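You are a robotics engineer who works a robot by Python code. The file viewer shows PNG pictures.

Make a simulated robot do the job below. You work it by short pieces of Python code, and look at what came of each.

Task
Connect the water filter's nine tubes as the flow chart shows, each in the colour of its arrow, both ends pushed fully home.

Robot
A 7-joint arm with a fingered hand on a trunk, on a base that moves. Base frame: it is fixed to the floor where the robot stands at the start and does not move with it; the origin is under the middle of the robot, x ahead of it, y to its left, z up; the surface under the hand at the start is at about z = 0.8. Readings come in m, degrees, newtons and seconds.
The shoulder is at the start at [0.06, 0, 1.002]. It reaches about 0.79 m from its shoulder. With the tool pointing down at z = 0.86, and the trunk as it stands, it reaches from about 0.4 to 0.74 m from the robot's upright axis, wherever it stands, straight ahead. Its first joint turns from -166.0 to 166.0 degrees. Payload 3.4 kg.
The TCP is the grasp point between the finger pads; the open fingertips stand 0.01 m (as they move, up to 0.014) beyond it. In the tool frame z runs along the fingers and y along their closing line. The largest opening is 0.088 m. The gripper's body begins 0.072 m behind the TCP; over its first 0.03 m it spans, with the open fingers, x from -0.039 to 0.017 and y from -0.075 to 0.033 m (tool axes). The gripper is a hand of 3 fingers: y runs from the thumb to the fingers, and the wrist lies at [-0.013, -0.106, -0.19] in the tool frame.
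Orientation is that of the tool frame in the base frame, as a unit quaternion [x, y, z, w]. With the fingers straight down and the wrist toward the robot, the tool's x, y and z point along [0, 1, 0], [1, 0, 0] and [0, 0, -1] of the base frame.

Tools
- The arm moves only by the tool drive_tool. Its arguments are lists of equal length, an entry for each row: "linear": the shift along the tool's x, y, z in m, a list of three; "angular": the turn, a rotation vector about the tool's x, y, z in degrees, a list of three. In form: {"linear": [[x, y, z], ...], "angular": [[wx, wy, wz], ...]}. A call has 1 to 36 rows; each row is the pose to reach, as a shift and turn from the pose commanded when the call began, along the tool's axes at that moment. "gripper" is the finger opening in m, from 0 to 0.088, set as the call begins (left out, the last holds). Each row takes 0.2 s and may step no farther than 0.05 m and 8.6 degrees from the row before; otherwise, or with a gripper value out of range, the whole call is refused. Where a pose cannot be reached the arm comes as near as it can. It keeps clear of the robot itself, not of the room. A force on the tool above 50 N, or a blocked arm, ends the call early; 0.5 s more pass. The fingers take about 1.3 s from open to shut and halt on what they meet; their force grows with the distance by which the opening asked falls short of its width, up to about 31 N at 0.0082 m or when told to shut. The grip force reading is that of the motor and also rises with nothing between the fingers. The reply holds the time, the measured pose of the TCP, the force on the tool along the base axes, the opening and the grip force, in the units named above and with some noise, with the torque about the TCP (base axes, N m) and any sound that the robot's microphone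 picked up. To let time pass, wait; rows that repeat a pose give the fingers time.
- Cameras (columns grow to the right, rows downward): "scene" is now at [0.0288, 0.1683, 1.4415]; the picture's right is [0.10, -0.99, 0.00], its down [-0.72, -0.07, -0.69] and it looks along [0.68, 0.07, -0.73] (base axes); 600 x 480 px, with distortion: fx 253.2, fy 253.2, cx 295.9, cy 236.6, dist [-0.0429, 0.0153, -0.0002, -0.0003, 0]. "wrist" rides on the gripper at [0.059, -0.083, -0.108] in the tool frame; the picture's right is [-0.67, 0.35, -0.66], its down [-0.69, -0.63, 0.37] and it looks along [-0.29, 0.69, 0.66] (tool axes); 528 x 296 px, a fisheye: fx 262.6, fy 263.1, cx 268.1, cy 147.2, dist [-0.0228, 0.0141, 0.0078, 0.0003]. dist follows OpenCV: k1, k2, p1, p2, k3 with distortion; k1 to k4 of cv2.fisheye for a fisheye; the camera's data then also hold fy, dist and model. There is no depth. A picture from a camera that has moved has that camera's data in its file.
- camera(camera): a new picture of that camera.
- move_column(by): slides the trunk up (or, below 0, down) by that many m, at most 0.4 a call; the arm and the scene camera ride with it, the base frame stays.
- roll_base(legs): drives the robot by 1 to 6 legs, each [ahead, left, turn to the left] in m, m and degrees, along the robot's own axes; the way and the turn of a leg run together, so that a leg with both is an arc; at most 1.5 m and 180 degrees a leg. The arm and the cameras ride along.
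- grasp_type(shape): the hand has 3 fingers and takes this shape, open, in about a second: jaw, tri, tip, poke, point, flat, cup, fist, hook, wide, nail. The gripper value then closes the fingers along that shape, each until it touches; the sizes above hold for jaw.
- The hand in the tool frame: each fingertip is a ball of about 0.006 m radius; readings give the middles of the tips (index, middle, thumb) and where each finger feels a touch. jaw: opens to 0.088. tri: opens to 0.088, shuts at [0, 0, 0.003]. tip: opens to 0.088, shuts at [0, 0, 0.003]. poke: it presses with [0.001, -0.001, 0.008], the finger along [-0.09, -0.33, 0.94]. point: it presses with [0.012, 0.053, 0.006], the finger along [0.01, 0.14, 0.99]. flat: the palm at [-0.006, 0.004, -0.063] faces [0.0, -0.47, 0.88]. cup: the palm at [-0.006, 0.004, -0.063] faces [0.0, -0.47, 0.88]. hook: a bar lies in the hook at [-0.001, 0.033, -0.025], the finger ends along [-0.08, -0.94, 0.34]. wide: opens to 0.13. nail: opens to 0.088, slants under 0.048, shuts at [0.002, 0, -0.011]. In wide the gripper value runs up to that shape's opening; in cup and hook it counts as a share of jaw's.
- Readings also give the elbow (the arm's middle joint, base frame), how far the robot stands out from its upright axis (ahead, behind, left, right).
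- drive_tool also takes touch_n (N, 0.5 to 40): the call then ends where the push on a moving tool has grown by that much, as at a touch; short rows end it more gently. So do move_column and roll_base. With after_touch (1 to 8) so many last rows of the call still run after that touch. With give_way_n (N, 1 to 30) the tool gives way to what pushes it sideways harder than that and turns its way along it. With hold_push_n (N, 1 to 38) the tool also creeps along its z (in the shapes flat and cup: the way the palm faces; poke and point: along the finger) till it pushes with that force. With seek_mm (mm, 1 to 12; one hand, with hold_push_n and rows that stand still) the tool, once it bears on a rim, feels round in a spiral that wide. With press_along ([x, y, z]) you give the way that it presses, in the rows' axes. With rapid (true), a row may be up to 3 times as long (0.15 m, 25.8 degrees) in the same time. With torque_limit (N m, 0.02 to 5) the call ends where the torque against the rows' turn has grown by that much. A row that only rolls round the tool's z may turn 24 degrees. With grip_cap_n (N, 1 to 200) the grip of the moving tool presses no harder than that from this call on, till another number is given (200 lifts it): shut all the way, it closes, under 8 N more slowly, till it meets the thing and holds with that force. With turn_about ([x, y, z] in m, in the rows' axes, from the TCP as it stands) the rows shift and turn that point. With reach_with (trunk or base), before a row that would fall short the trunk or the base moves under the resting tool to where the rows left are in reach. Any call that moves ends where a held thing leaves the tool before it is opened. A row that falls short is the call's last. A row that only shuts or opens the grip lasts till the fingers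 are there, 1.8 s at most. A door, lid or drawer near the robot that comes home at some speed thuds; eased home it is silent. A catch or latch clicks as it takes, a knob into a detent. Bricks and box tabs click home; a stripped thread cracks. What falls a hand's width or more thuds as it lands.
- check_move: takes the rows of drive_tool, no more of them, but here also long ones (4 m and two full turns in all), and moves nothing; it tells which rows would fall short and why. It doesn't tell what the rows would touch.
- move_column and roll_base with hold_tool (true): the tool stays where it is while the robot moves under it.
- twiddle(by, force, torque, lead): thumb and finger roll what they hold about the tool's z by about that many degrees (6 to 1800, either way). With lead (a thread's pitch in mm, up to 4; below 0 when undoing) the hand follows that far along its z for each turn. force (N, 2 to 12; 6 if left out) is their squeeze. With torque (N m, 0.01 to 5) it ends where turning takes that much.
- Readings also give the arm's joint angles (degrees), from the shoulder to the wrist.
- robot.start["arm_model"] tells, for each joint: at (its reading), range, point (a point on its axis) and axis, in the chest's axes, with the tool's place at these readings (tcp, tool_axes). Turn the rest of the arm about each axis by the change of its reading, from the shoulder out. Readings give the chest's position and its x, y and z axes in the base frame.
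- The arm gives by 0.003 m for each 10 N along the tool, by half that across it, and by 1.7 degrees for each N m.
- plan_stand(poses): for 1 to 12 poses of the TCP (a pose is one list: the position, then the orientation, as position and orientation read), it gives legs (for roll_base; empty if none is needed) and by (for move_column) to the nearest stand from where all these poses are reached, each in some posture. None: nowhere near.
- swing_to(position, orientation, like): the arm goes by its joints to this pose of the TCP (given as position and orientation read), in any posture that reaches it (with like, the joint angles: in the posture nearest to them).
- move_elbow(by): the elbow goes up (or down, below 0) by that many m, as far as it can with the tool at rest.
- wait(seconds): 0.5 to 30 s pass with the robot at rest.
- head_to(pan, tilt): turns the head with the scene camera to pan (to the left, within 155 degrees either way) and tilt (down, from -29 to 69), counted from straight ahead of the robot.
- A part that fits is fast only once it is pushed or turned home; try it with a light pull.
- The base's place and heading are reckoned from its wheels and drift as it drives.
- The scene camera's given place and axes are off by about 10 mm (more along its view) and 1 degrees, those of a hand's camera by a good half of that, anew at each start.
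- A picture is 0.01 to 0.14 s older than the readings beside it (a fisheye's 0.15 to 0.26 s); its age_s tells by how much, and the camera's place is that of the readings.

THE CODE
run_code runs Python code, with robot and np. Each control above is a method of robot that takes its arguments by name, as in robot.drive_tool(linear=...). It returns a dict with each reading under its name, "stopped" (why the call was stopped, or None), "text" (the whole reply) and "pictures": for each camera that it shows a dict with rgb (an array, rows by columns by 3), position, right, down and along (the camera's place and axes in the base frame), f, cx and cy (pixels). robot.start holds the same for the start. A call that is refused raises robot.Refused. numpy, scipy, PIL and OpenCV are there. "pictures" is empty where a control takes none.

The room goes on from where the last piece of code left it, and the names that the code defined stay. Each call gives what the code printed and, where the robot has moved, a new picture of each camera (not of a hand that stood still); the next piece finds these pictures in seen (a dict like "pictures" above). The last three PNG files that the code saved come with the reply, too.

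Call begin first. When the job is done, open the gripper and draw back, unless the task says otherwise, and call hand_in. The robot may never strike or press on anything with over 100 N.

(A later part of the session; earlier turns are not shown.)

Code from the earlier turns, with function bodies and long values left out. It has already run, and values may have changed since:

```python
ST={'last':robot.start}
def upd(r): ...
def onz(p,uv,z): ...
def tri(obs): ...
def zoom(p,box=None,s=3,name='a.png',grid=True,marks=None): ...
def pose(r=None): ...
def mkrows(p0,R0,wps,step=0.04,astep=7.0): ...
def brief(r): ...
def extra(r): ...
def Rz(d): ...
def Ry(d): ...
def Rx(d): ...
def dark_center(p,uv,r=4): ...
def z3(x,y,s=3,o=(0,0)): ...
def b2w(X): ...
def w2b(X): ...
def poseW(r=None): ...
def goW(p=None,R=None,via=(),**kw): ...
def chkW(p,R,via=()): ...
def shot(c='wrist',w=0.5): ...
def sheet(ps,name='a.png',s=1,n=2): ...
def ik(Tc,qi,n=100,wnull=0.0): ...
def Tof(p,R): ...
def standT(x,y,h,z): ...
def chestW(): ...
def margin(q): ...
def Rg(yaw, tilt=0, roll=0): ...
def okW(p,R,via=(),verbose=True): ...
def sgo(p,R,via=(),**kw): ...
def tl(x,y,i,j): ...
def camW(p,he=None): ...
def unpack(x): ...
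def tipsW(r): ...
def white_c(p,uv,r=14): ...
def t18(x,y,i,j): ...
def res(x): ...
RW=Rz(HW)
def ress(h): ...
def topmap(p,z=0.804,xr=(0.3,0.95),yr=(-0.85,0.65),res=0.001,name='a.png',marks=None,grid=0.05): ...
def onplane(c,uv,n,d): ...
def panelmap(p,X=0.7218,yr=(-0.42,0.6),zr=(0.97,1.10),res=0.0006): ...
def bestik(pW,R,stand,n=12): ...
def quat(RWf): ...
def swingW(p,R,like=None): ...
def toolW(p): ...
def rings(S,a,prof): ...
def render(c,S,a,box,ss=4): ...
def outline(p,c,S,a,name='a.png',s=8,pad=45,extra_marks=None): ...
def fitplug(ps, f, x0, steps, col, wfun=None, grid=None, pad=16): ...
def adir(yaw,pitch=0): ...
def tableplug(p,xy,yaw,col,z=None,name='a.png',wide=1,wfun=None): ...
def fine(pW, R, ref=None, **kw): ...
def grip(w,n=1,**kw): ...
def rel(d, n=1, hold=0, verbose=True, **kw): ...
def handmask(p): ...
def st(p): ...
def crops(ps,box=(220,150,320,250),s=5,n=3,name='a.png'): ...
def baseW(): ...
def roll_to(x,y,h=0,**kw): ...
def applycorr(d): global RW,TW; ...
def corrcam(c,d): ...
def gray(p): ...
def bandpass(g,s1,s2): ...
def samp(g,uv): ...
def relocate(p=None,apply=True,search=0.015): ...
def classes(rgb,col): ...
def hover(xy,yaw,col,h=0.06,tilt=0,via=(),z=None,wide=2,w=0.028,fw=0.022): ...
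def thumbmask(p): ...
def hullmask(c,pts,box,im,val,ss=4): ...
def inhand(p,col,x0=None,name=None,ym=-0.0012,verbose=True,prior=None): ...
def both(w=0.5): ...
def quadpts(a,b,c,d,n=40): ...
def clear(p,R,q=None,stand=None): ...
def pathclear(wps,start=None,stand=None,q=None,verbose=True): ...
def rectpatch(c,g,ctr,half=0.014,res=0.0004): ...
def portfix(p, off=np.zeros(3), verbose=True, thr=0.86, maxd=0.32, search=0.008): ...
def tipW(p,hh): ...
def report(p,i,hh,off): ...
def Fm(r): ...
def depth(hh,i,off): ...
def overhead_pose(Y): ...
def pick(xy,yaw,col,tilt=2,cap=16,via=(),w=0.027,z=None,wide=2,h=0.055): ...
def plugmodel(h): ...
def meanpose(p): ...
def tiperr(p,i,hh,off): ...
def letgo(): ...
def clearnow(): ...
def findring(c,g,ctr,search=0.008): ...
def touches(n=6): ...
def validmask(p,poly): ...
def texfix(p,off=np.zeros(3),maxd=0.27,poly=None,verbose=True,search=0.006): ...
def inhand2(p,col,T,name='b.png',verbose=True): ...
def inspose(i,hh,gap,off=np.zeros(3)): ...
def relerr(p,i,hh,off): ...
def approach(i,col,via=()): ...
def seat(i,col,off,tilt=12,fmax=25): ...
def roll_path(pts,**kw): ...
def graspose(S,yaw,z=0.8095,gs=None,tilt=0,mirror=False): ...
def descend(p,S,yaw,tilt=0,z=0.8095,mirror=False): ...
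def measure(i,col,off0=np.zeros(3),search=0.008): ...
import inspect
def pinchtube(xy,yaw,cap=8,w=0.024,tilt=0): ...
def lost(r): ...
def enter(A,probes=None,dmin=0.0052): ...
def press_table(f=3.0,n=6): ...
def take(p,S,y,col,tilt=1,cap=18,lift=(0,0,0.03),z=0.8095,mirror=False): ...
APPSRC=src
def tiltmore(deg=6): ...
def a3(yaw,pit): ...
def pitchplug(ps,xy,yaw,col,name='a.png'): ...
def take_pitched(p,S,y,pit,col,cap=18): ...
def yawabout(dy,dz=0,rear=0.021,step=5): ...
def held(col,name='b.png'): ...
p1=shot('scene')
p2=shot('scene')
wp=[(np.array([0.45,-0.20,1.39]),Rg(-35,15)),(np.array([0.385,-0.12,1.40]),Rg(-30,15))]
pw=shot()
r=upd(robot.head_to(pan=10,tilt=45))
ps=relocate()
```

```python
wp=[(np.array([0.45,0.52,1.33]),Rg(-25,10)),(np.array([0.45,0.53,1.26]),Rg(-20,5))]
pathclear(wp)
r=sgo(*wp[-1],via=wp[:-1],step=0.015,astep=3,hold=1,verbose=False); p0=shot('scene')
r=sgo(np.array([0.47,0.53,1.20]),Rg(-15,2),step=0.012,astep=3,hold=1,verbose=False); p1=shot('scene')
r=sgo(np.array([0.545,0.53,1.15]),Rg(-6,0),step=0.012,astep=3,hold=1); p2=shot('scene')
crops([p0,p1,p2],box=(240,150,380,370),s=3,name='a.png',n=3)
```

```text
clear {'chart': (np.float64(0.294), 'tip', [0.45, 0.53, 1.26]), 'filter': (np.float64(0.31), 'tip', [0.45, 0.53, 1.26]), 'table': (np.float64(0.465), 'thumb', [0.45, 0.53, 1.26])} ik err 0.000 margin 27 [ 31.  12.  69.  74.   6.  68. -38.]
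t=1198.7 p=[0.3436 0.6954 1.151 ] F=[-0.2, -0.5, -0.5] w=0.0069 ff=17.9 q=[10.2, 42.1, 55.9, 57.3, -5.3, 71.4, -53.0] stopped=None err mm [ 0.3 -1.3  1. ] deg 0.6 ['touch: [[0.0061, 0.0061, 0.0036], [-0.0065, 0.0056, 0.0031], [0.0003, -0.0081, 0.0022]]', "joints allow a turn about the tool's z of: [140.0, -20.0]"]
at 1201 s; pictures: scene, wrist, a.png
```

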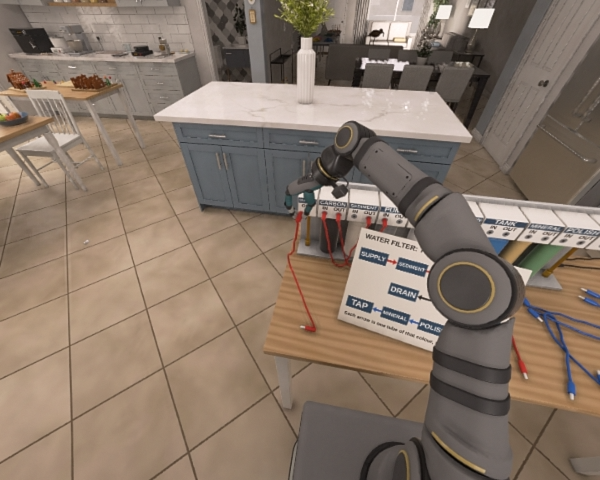

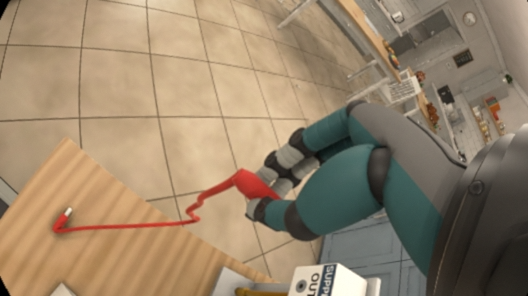

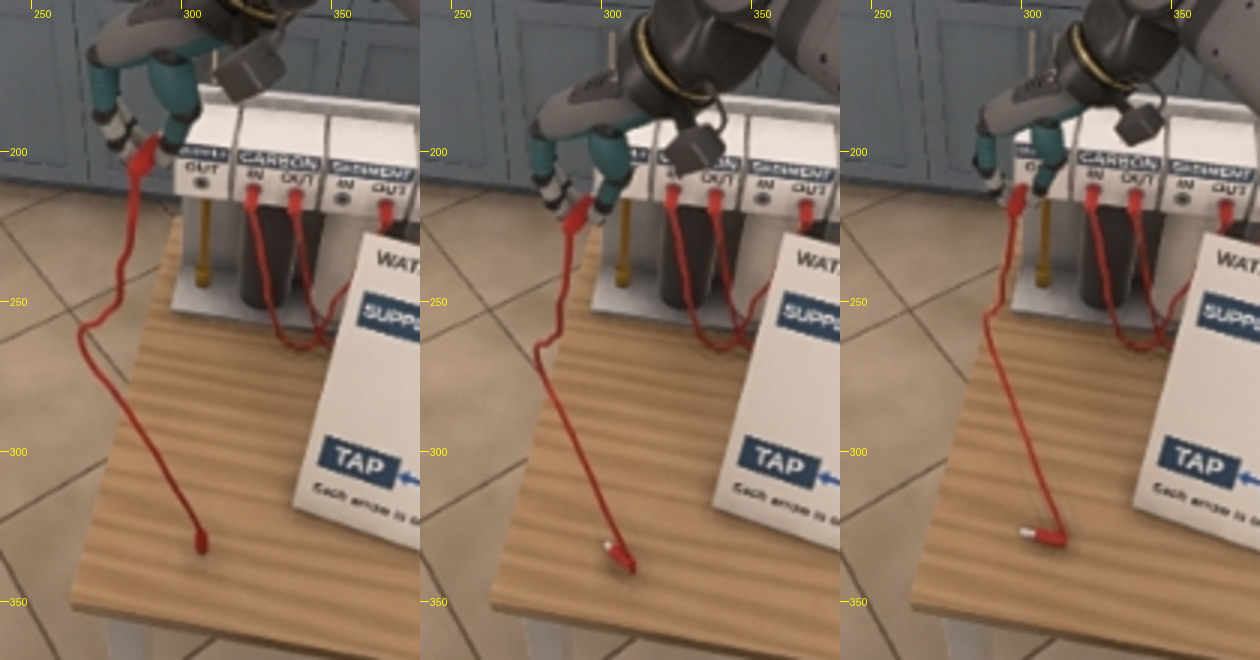

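```python
roll_to(0.155,0.275,0,touch_n=8)
p3=relocate(); zoom(p3,(220,170,400,420),s=3,name='c.png'); print(poseW()[0])
A=approach(0,'r')
```

```text
base [0.1565 0.2745 0.1471] stopped None ['touch: [[0.0075, 0.0063, 0.003], [-0.0089, 0.0071, 0.0031], [0.0007, -0.008, 0.0023]]'] w 0.007
relocate [ 0.0001 -0.0006 -0.0083] scores [ 0.    0.    0.97  0.98  0.29  0.23 -0.01  0.76  0.92  0.94  0.88  0.84]
base [0.1565 0.2738 0.1408]
[0.6714 0.5329 1.1508]
clear {'chart': (np.float64(0.088), 'camera', [0.66, 0.53, 1.03]), 'filter': (np.float64(0.041), 'palm', [0.66, 0.53, 1.03]), 'table': (np.float64(0.232), 'thumb', [0.66, 0.53, 1.03])} ik err 0.000 margin 46 [ 15.  49.  56.  75.  -6.  56. -64.]
  texfix mm [ 0.3 -2.8  0.1] n 2082 rms 0.47
  ring mm [ 0.3 -3.5  1.2] 0.90
  in hand: shoulder -16.2 z 4.3 pitch -3.4 kink -92 | touch y -0.9 z 2.5 yaw 1.0 pitch 0.2 tip [-32.2  -1.4   1.9] loss 36
at 1213 s; pictures: scene, wrist, c.png, b.png, a.png
```

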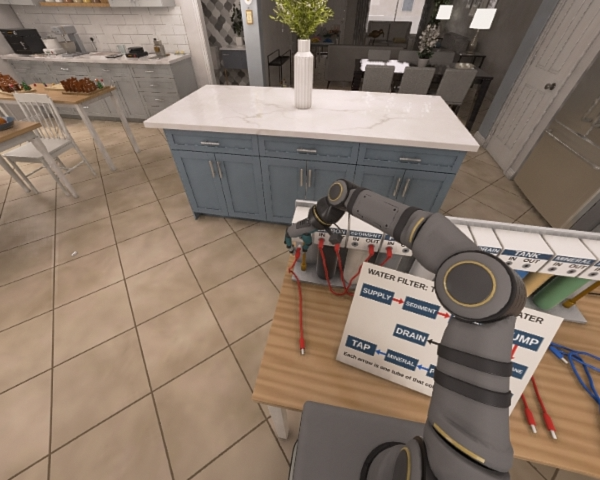

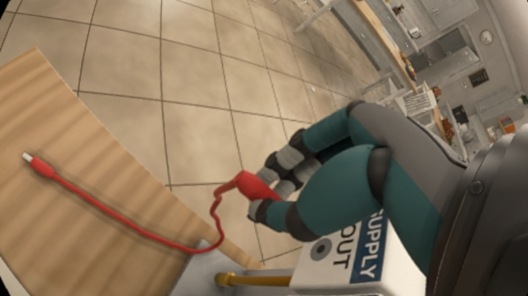

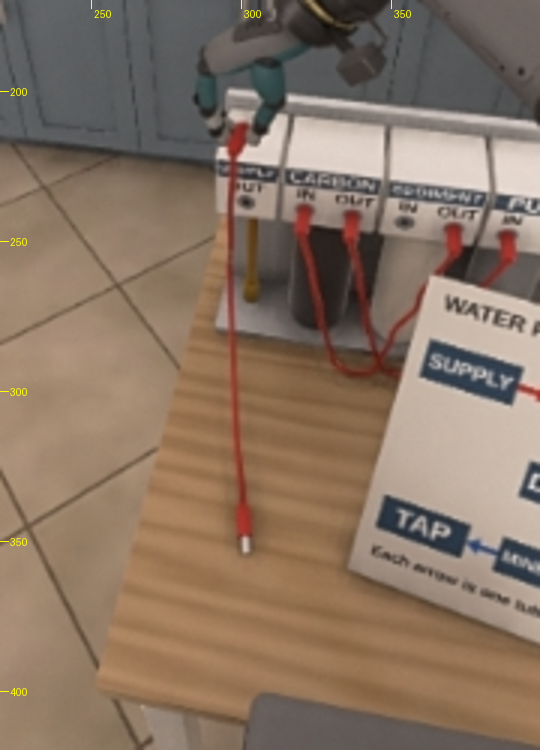

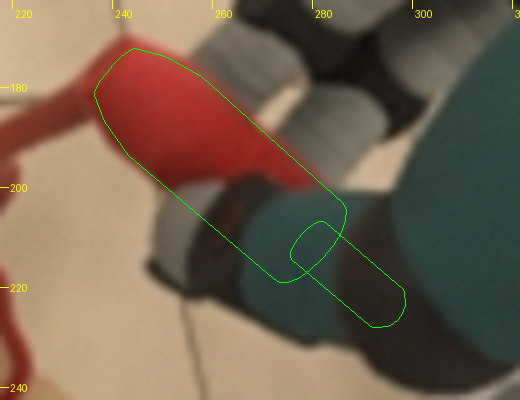

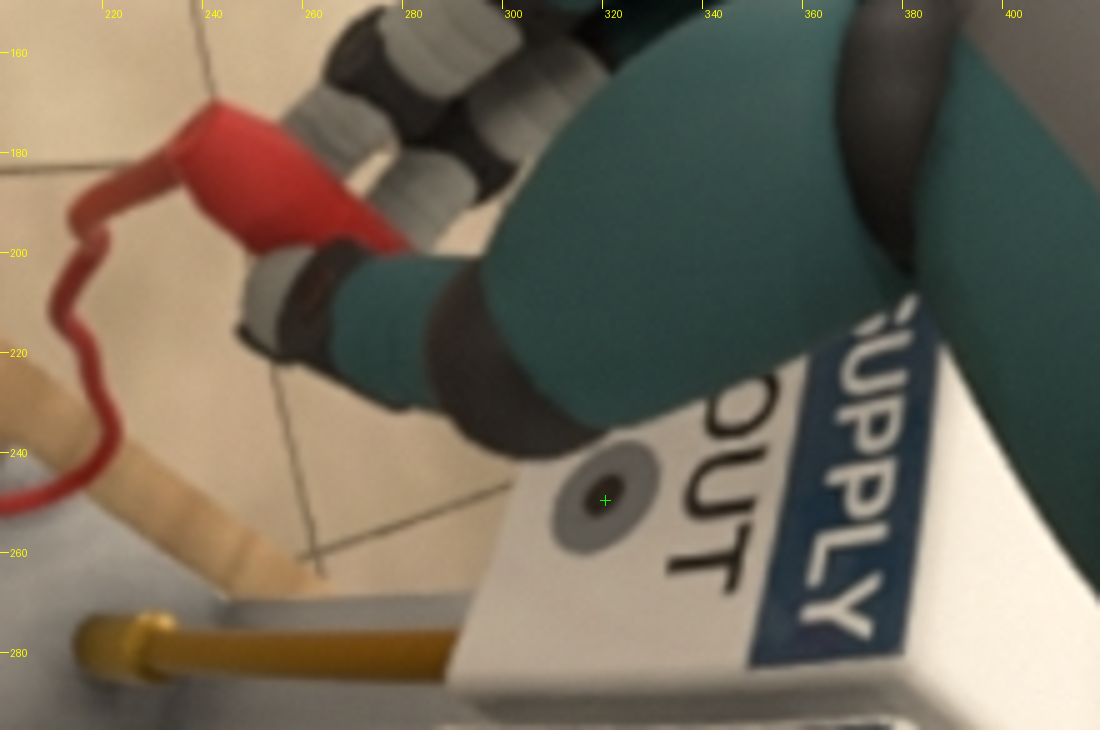

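```python
def avgA(A,B):
    C=dict(B); C['off']=(A['off']+B['off'])/2
    a=(A['hh']['a']+B['hh']['a']); a/=np.linalg.norm(a)
    C['hh']=dict(S=(A['hh']['S']+B['hh']['S'])/2,a=a,x=B['hh']['x'],loss=B['hh']['loss']); return C
rel([-0.004,0,0],1,hold=1,verbose=False)
B=measure(0,'r',A['off'],0.004)
```

```text
texfix mm [ 0.6 -4.   1.1] n 2226 rms 0.49
  ring mm [ 0.6 -3.6  1.7] 0.98
  in hand: shoulder -16.5 z 4.4 pitch -9.2 kink -89 | touch y -0.7 z 2.6 yaw -0.1 pitch -0.4 tip [-32.3  -0.6  -0.4] loss 34
at 1217 s; pictures: scene, wrist, b.png, a.png
```

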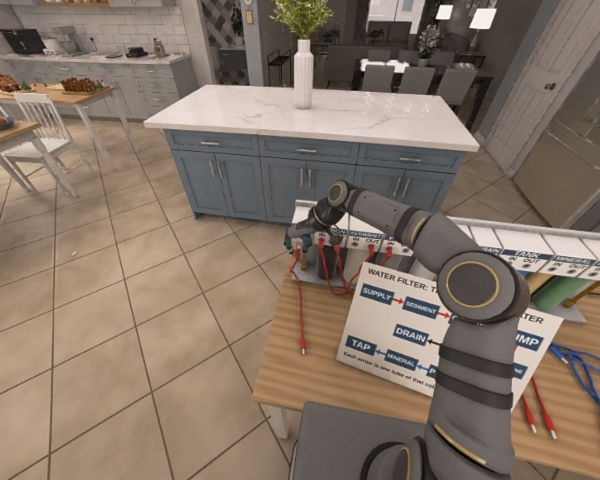

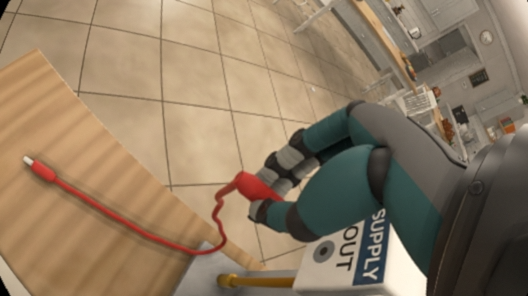

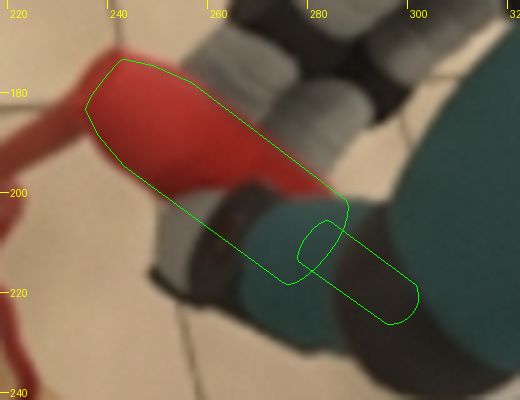

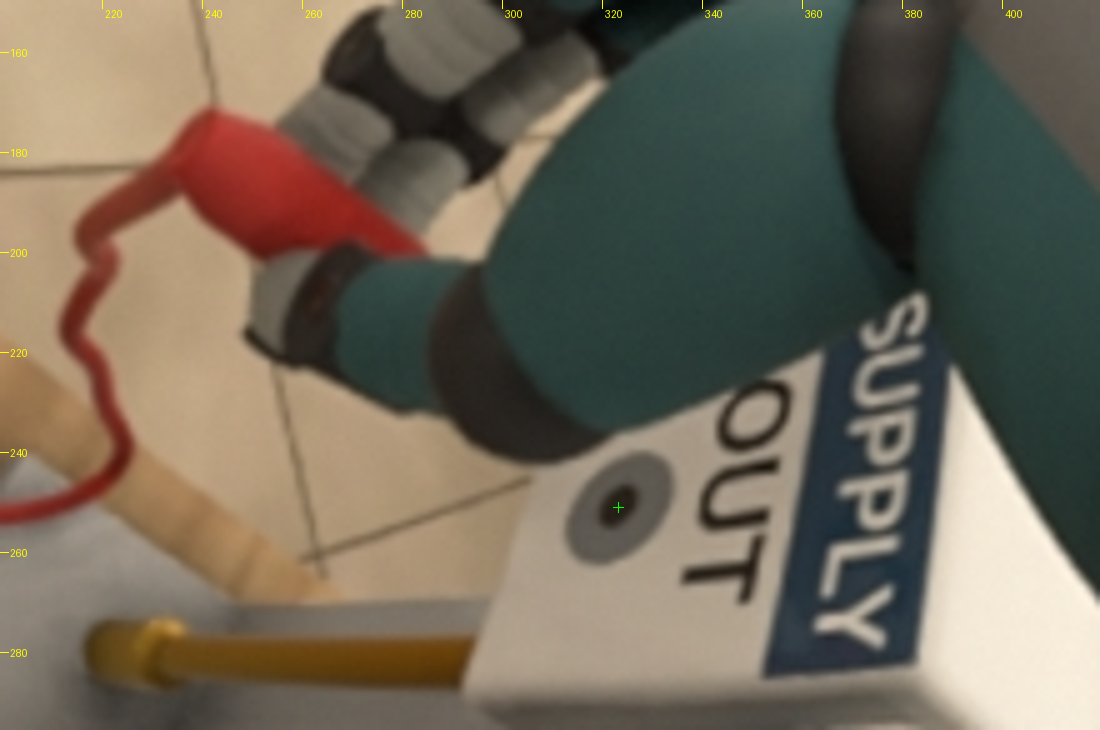

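```python
wp=[(np.array([0.61,0.53,1.01]),Rg(-25,5)),(np.array([0.54,0.49,0.92]),Rg(-70,0)),(np.array([0.51,0.455,0.826]),Rg(-75,-6))]
p0,R0=pose(); lin,ang=mkrows(p0,R0,[(w2b(a),RW@b) for a,b in wp],0.035,8)
r=upd(robot.drive_tool(linear=lin,angular=ang,grip_cap_n=13)); print(brief(r),extra(r))
r=rel([0,0,-0.014],4,touch_n=2.5)
pw=shot(); zoom(pw,(200,130,340,260),s=5,name='a.png')
```

```text
t=1220.7 p=[0.3371 0.6128 0.8304] F=[-0.1, -0.1, 0.2] w=0.0077 ff=13.0 q=[-59.8, 31.4, -27.5, 143.4, -7.3, -28.5, 35.1] stopped=None ['touch: [[0.0073, 0.0057, 0.0031], [-0.0085, 0.006, 0.0027], [0.0012, -0.0071, 0.0018]]', "joints allow a turn about the tool's z of: [210.0, -340.0]"]
t=1222.1 W=[0.5103 0.4534 0.8221] F=[-0.1 -1.6  1.9] w=0.0079 ff=13.2 ['touch: [[0.008, 0.0064, 0.0033], [-0.0082, 0.0055, 0.0029], [0.0021, -0.0087, 0.0019]]', "stopped in row 4: the force on the tool changed by as much as was asked; the commanded pose now lies on the row's line, as far along as the tool got"]
at 1223 s; pictures: scene, wrist, a.png
```

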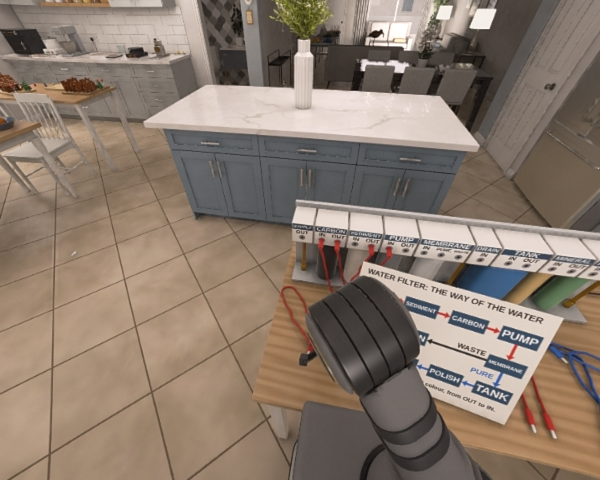

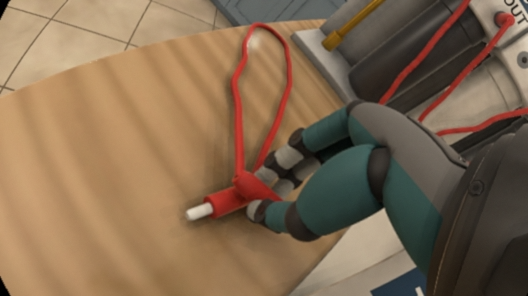

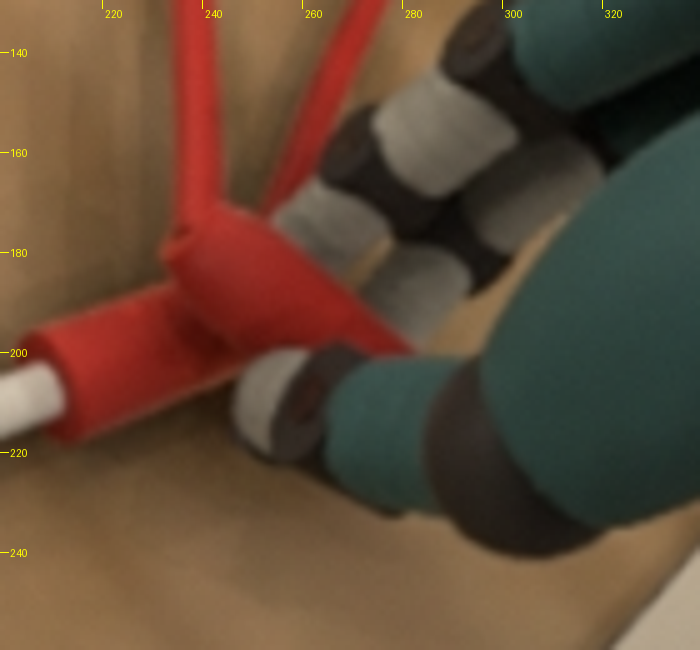

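```python
r=sgo(np.array([0.515,0.525,0.832]),Rg(-70,-2),via=[(np.array([0.51,0.46,0.838]),Rg(-75,-5))],step=0.02,hold=1)
hh=held('r')
r=rel([0,0,-0.024],6,touch_n=2.5)
grip(0.022,2,grip_cap_n=18)
rel([0,0,0.05],3)
pw=shot(); topmap(pw,z=0.806,xr=(0.42,0.74),yr=(0.38,0.64),res=0.0005,name='a.png')
```

```text
t=1224.4 p=[0.3164 0.6826 0.8293] F=[0.2, 0.3, -0.2] w=0.0078 ff=12.8 q=[-72.1, 35.9, -28.6, 132.3, 4.6, -17.7, 29.0] stopped=None err mm [-0.1  0.4 -2.7] deg 0.1 ['touch: [[0.0072, 0.0058, 0.0032], [-0.0079, 0.0058, 0.0023], [0.0, -0.008, 0.0017]]', "joints allow a turn about the tool's z of: [190.0, -360.0]"]
  t=1225.6 w=0.0068 ff=12.5 ti
  in hand: shoulder -14.5 z 4.8 pitch -6.4 kink 78 | touch y -0.7 z 3.1 yaw -1.2 pitch 0.8 tip [-30.4   0.    1.4] loss 16
t=1227.7 W=[0.5149 0.5228 0.8103] F=[-0.2 -0.   0.2] w=0.0079 ff=13.1 ['touch: [[0.0075, 0.0064, 0.0037], [-0.0076, 0.0065, 0.0034], [0.0001, -0.008, 0.0019]]', "stopped in row 6: the force on the tool changed by as much as was asked; the commanded pose now lies on the row's line, as far along as the tool got"]
t=1229.8 p=[0.3171 0.6802 0.8103] F=[0.0, -0.5, 0.6] w=0.0216 ff=0.1 q=[-70.0, 40.1, -26.3, 131.1, 4.7, -20.9, 30.1] stopped=None [[0.0075, 0.0169, 0.0044], [-0.0063, 0.0162, 0.004], [0.0003, -0.0179, 0.0032]] ['mean force: [0.01, -0.01, -0.04]', 'touch: [-, [-0.0111, 0.0155, 0.01], -]', "joints allow a turn about the tool's z of: [190.0, -360.0]"]
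t=1230.9 W=[0.5144 0.5232 0.8632] F=[0.  0.1 0.1] w=0.0216 ff=0.1 []
at 1231 s; pictures: scene, wrist, b.png, a.png
```

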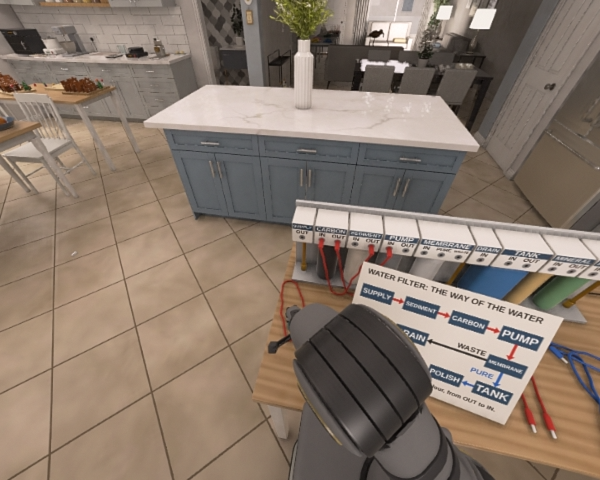

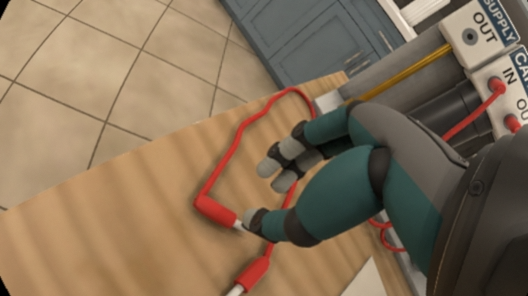

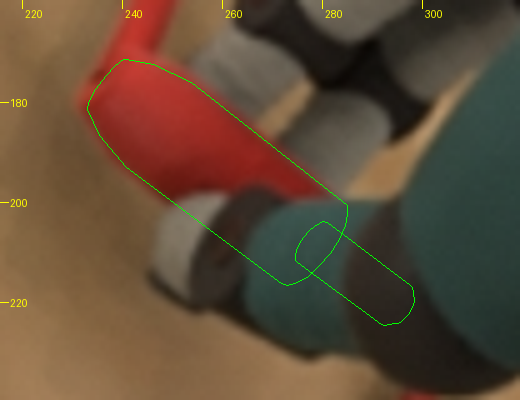

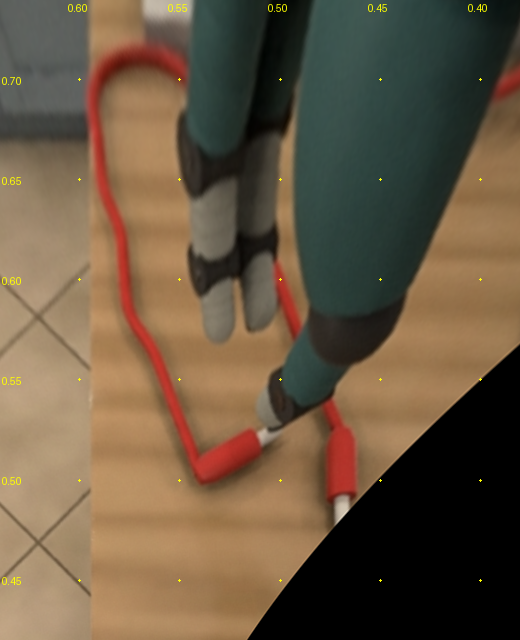

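```python
GS=0.0112
p,S,y=hover((0.521,0.511),-62,'r',h=0.05,tilt=1,w=0.022)
hh=take(p,S,y,'r',tilt=1,cap=17,lift=(0,0,0.03))
print(ST['last']['width'],ST['last']['fingertips'],ST['last']['joint angles'])
```

```text
t=1232.2 p=[0.3336 0.6656 0.8579] F=[0.1, 0.3, 0.2] w=0.0216 ff=0.0 q=[-64.5, 27.6, -27.2, 135.2, -6.7, -16.1, 23.1] stopped=None err mm [-1.5  1.6 -1.6] deg 0.3 ["joints allow a turn about the tool's z of: [50.0, -350.0]"]
plug [0.5202 0.5138 0.8063] yaw -59.1 loss 314.3
{'chart': (0.084, 'flange'), 'filter': (0.17, 'finger'), 'table': (0.015, 'thumb')}
  lateral err [2.7 0.1] h 0.0097
t=1236.0 W=[0.513  0.5221 0.8111] F=[-0.3 -0.2  0.6] w=0.0221 ff=0.2 ["stopped in row 6: the force on the tool changed by as much as was asked; the commanded pose now lies on the row's line, as far along as the tool got"]
  on table z 0.8107 Fz 2.3 [[0.011, 0.0177, 0.0095], None, None]
  t=1241.4 w=0.0091 ff=16.7 ti
  in hand: shoulder -12.7 z 3.8 pitch -1.3 kink 82 | touch y -1.3 z 2.6 yaw 0.5 pitch -3.8 tip [-28.7  -1.6   2.3] loss 17
0.0091 [[0.0079, 0.0093, 0.0025], [-0.0068, 0.009, 0.0031], [-0.0001, -0.0119, 0.0021]] [-65.8, 32.1, -24.7, 133.5, -4.6, -18.7, 22.4]
at 1241 s; pictures: scene, wrist, a.png, b.png
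```

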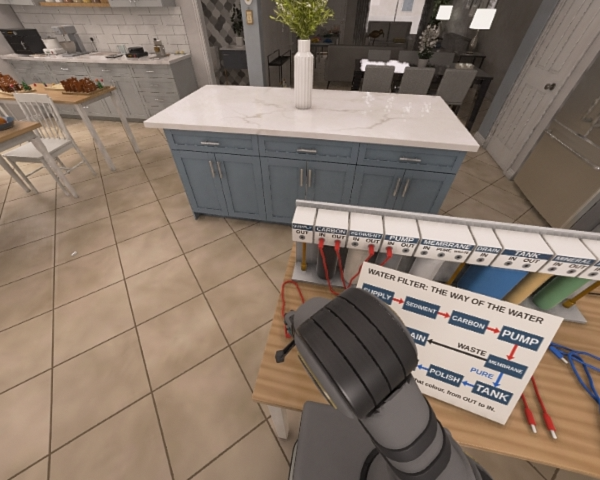

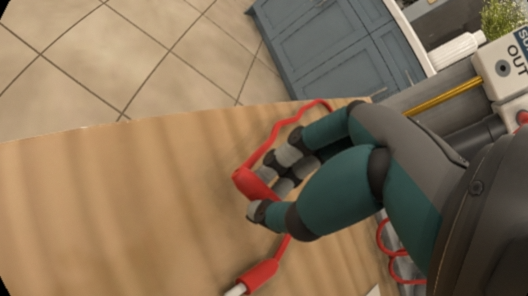

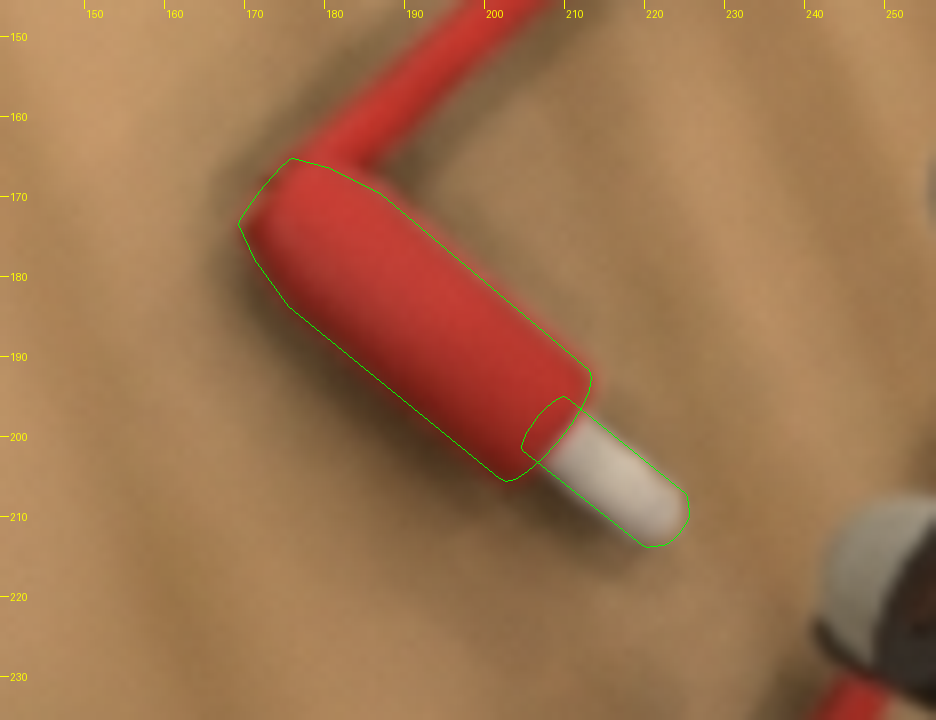

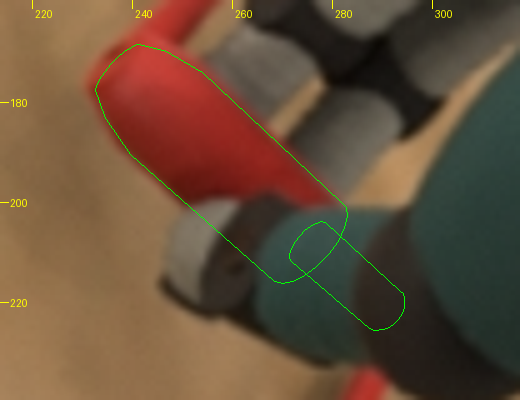

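```python
wp=[(np.array([0.57,0.53,0.96]),Rg(-65,0)),(np.array([0.63,0.53,1.08]),Rg(-30,0))]
pathclear(wp)
r=sgo(*wp[-1],via=wp[:-1],step=0.025,astep=5,hold=0)
src=APPSRC.replace("pp,R=inspose(i,hh,0.030)","pp,R=inspose(i,hh,0.033)"); exec(src); APPSRC=src
A=approach(0,'r')
```

```text
clear {'chart': (np.float64(0.1), 'flange', [0.52, 0.52, 0.86]), 'filter': (np.float64(0.069), 'finger', [0.63, 0.53, 1.08]), 'table': (np.float64(0.065), 'thumb', [0.52, 0.52, 0.86])} ik err 0.000 margin 14 [-12.  15.  13.  96.  27.  42. -52.]
t=1244.6 p=[0.4238 0.7259 1.0793] F=[-0.3, -0.6, -0.4] w=0.0090 ff=17.5 q=[-14.7, 15.4, 9.5, 95.6, 28.0, 41.7, -53.4] stopped=None err mm [ 1.2 -1.  -0.7] deg 0.5 ['touch: [[0.0082, 0.0058, 0.0032], [-0.0075, 0.0057, 0.0029], [-0.0003, -0.008, 0.0008]]', "joints allow a turn about the tool's z of: [150.0, -80.0]"]
clear {'chart': (np.float64(0.089), 'camera', [0.66, 0.53, 1.03]), 'filter': (np.float64(0.043), 'palm', [0.66, 0.53, 1.03]), 'table': (np.float64(0.232), 'thumb', [0.66, 0.53, 1.03])} ik err 0.000 margin 47 [ -9.  36.  15.  76.  30.  59. -84.]
  texfix mm [ 0.5 -3.5  1.3] n 2277 rms 0.48
  ring mm [ 0.5 -3.4  2. ] 0.98
  in hand: shoulder -13.5 z 4.0 pitch -0.4 kink -91 | touch y -1.3 z 2.8 yaw 1.0 pitch 0.6 tip [-29.5  -1.9   3.1] loss 18
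at 1249 s; pictures: scene, wrist, b.png, a.png
```

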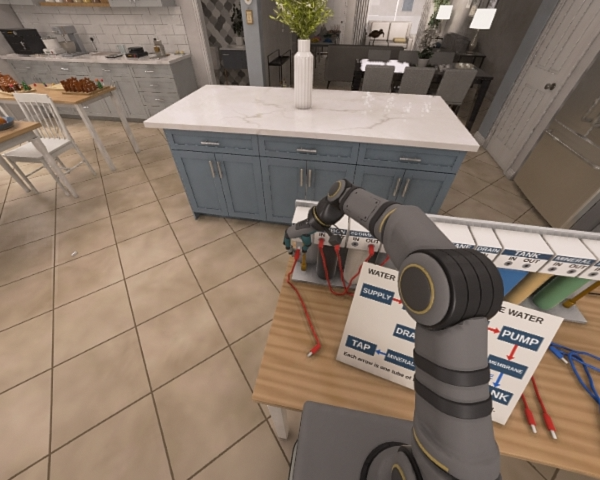

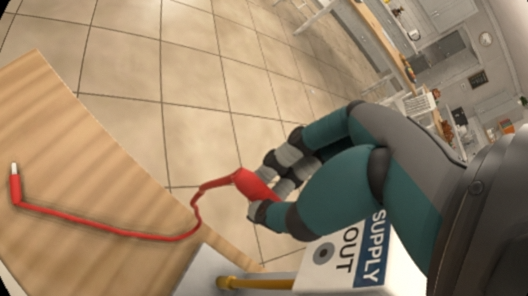

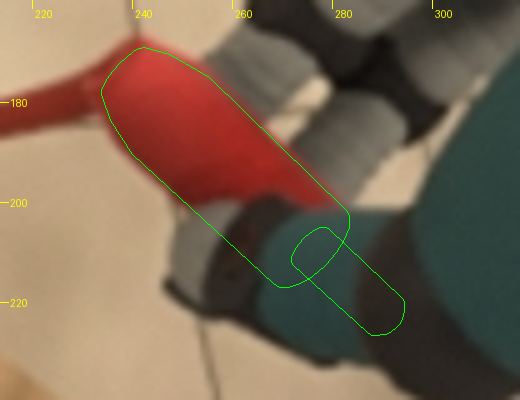

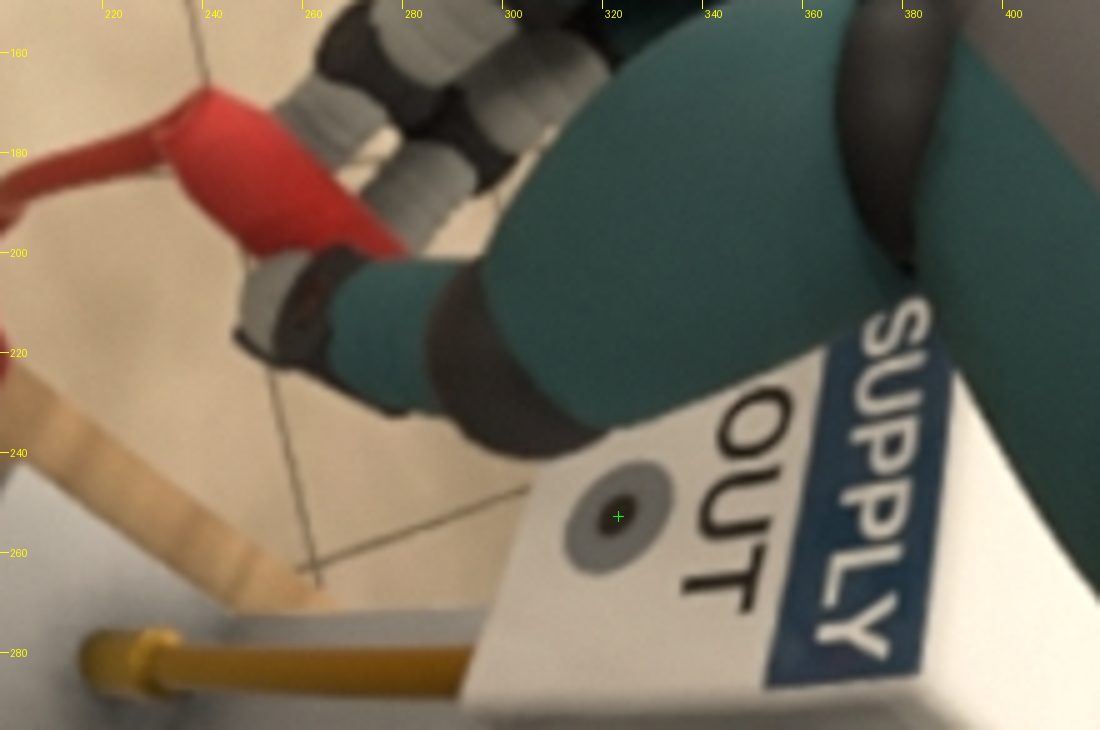

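```python
ok=enter(A); print(ok)
```

```text
probe [ 1.7 -1.1] tip-port [5.3 2.  0.5] [-1.6 -0.2  0. ] None w 0.0090
    7.2 [-4.2 -0.1 -0.1] ;    7.5 [-5.5 -0.   0.2] ;    8.3 [-8.   0.1 -0.3] ;
  final tip-port [8.1 1.4 0.3] w 0.0091
  probe [ 3.1 -2.9] tip-port [ 6.7  2.4 -2.8] [-0.4 -0.  -0.2] None w 0.0083
    8.9 [-0.6 -0.8  0.2] ;    9.5 [-2.  -0.4 -0.1] ;    9.8 [-2.8  0.5 -0.1] ;    11.3 [-4.4 -0.  -0.4] ;    12.7 [-7.   0.2 -0.8] ;
  final tip-port [14.7  2.5 -0.6] w 0.0086
True
at 1266 s; pictures: scene, wrist, c.png
```

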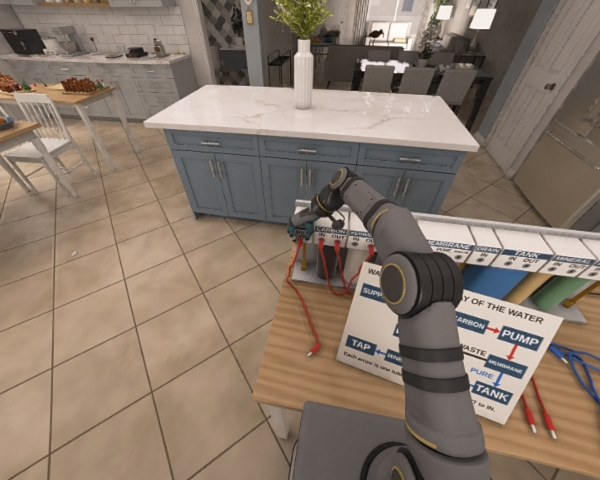

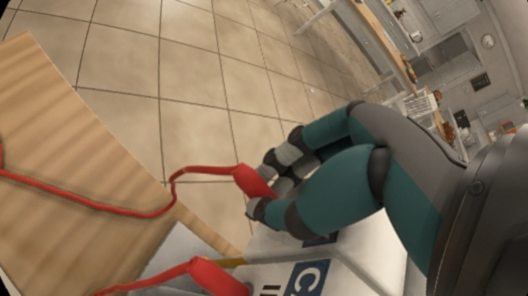

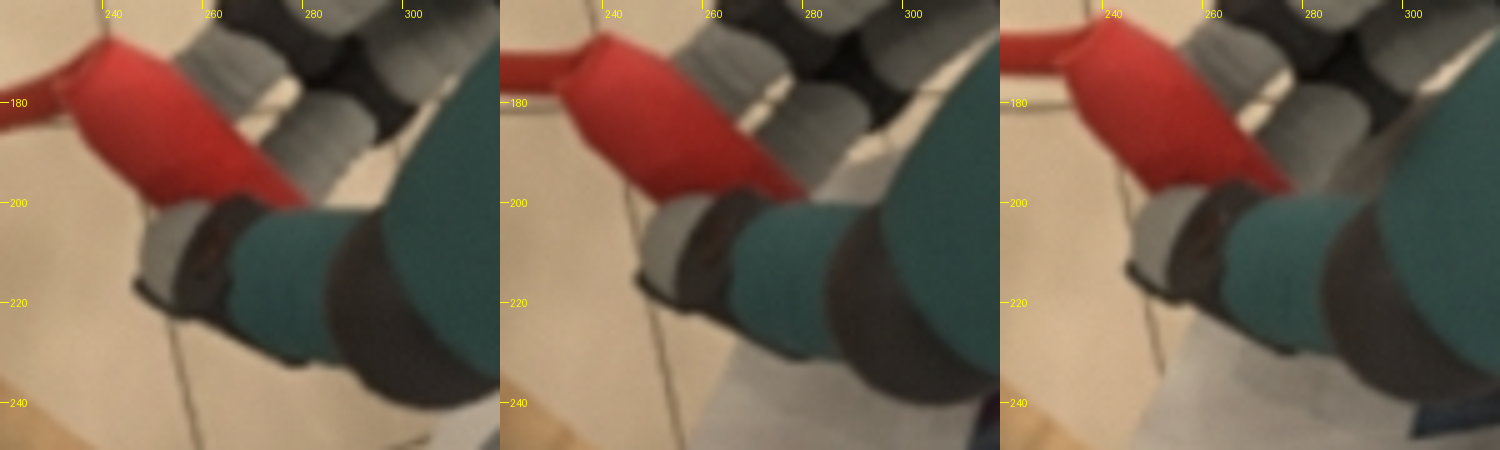

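```python
B0=np.array([2.6,-2.1])
PROBES=[tuple((B0+np.array(d))/1000) for d in [(0,0),(-1.3,1.5),(1.4,-1.8),(1.6,1.5),(-1.8,-1.5),(-2.8,3.2),(2.8,-3.6)]]
src=inspect.getsource(enter).replace("(F[0]<-4.5 and d<6.5)","(F[0]<-5 and d<8)"); exec(src); ENTSRC=src
letgo()
pw=shot(); zoom(pw,(180,130,380,296),s=4,name='a.png')
```

```text
at 1272 s; pictures: scene, wrist, a.png
```

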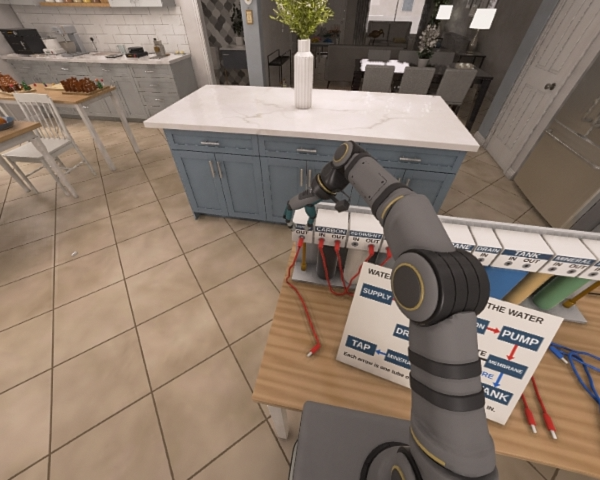

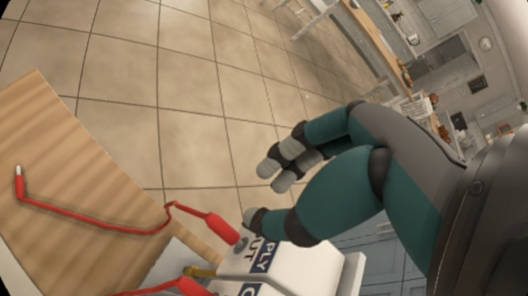

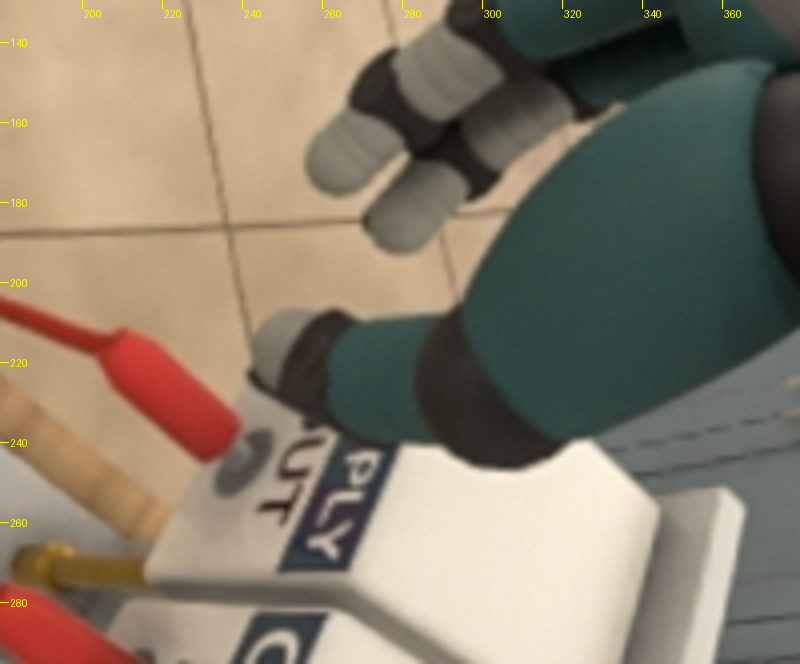

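```python
seat(0,'r',A['off']+[0.001,0,-0.0008])
```

```text
tips [[0.0014, 0.0023, 0.0029], [-0.0073, -0.0023, -0.0455], [-0.0017, -0.0033, 0.0022]]
clear {'chart': (np.float64(0.074), 'camera', [0.69, 0.53, 1.03]), 'filter': (np.float64(0.017), 'tip', [0.69, 0.53, 1.03]), 'table': (np.float64(0.231), 'thumb', [0.67, 0.53, 1.03])} ik err 0.000 margin 60 [ -7.  35.  17.  80.  30.  48. -92.]
  texfix mm [ 0.1 -2.9  0.1] n 1278 rms 0.48
  to axis [ -1.3   1.5 -16.9]
  contact at [-0.0512  0.0017  0.0025] touch
-0.8:2  -0.6:3  1.9:5  2.6:7  2.8:8  3.1:9  2.4:9  5.3:12  6.1:10 ['heard: snap'] 6.4:11  6.5:12  6.9:16  7.3:18  7.5:20  8.7:22  9.2:25  8.9:26  
  F [-26.2  -2.4  -0.1] SNAP
at 1311 s; pictures: scene, wrist, c.png
```

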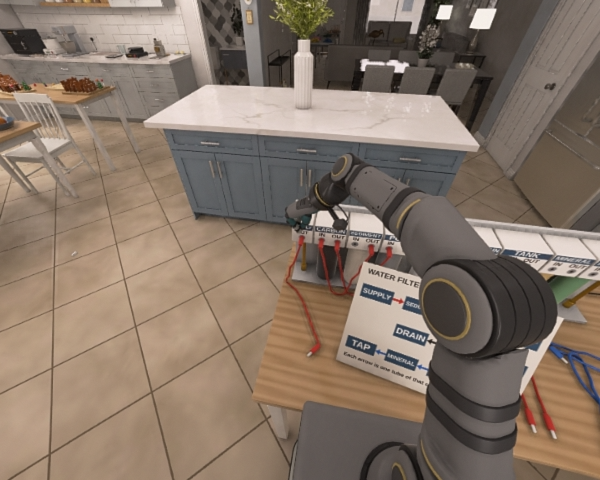

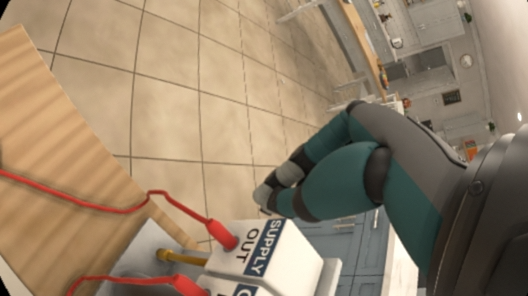

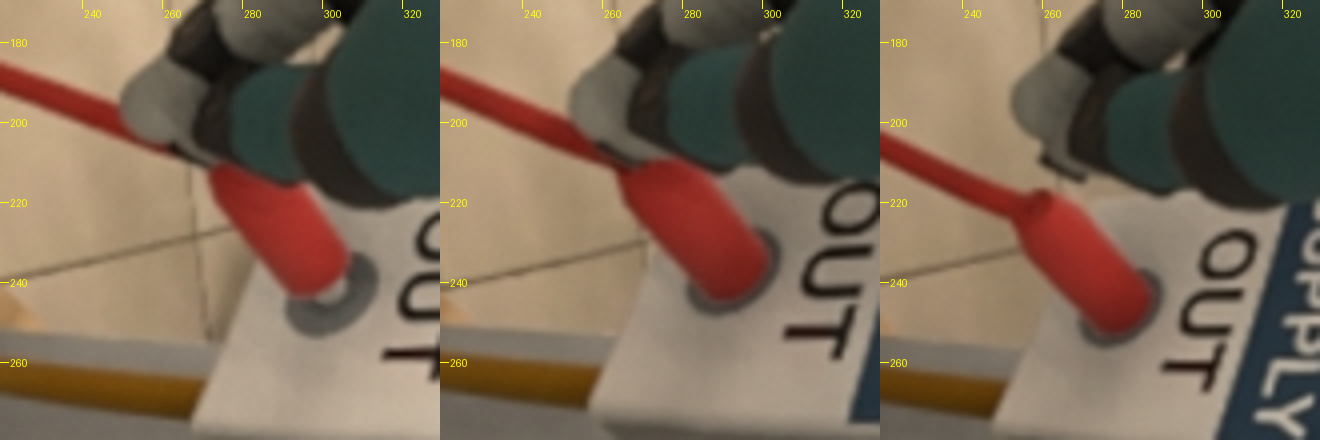

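```python
def toTri():
    rel([-0.005,0,0.045],2,verbose=False)
    upd(robot.grasp_type(shape='tri')); upd(robot.drive_tool(linear=[[0,0,0]],angular=[[0,0,0]],gripper=0.024,grip_cap_n=17))
toTri()
roll_path([(0.02,0.275),(0.04,0.62)])
r=upd(robot.head_to(pan=-15,tilt=45))
ps=relocate()
topmap(ps,z=0.806,xr=(0.32,0.72),yr=(0.3,0.65),res=0.0006,name='b.png')
```

```text
base [0.0187 0.2759 0.1153] stopped None [] w 0.0245
base [ 0.043   0.6228 -0.4956] stopped None [] w 0.0245
relocate [-0.0016 -0.0036 -0.2404] scores [ 0.9   0.92  0.91  0.95  0.97  0.94  0.93  0.94  0.86  0.83 -0.02 -0.31]
base [ 0.0439  0.6195 -0.7286]
at 1324 s; pictures: scene, wrist, b.png
```

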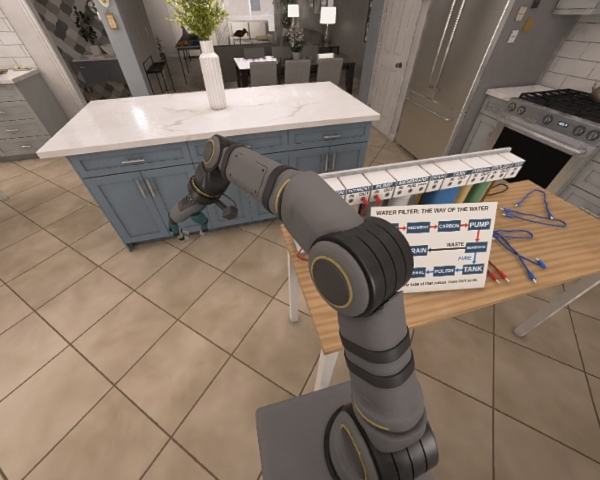

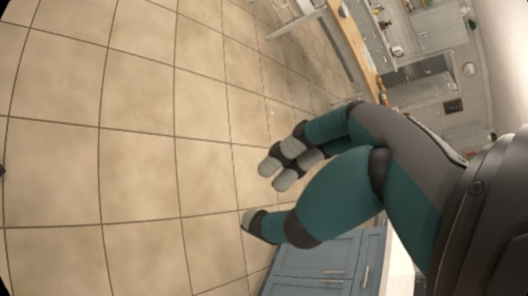

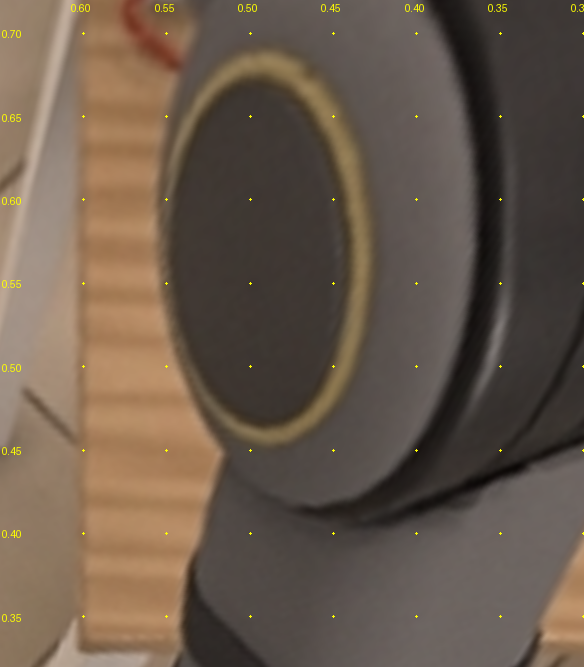

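```python
P=onz(camW(pw),np.array([[20,198.],[19,174],[18,166]]),0.806); print(P); d=P[2]-P[0]; y0=np.degrees(np.arctan2(d[1],d[0]))-360; print(y0)
gp,gR=graspose(P[1],y0,tilt=1)
wp=[(np.array([0.52,0.70,1.05]),Rg(-70,0)),(np.array([0.50,0.55,0.95]),Rg(-150,0)),(gp+[0,0,0.05],gR),(gp,gR)]
pathclear(wp); print(okW(*wp[-1],via=wp[:-1]))
```

```text
[[0.5082 0.4441 0.806 ]
 [0.4816 0.4662 0.806 ]
 [0.4715 0.4727 0.806 ]]
-217.88417304035445
clear {'chart': (np.float64(0.033), 'finger', [0.49, 0.46, 0.81]), 'filter': (np.float64(0.103), 'camera', [0.49, 0.46, 0.86]), 'table': (np.float64(0.015), 'thumb', [0.49, 0.46, 0.81])} ik err 0.000 margin 19 [  5.  55.  -4.  87. -32.  62. 140.]
True
at 1324 s; pictures: scene, wrist
```

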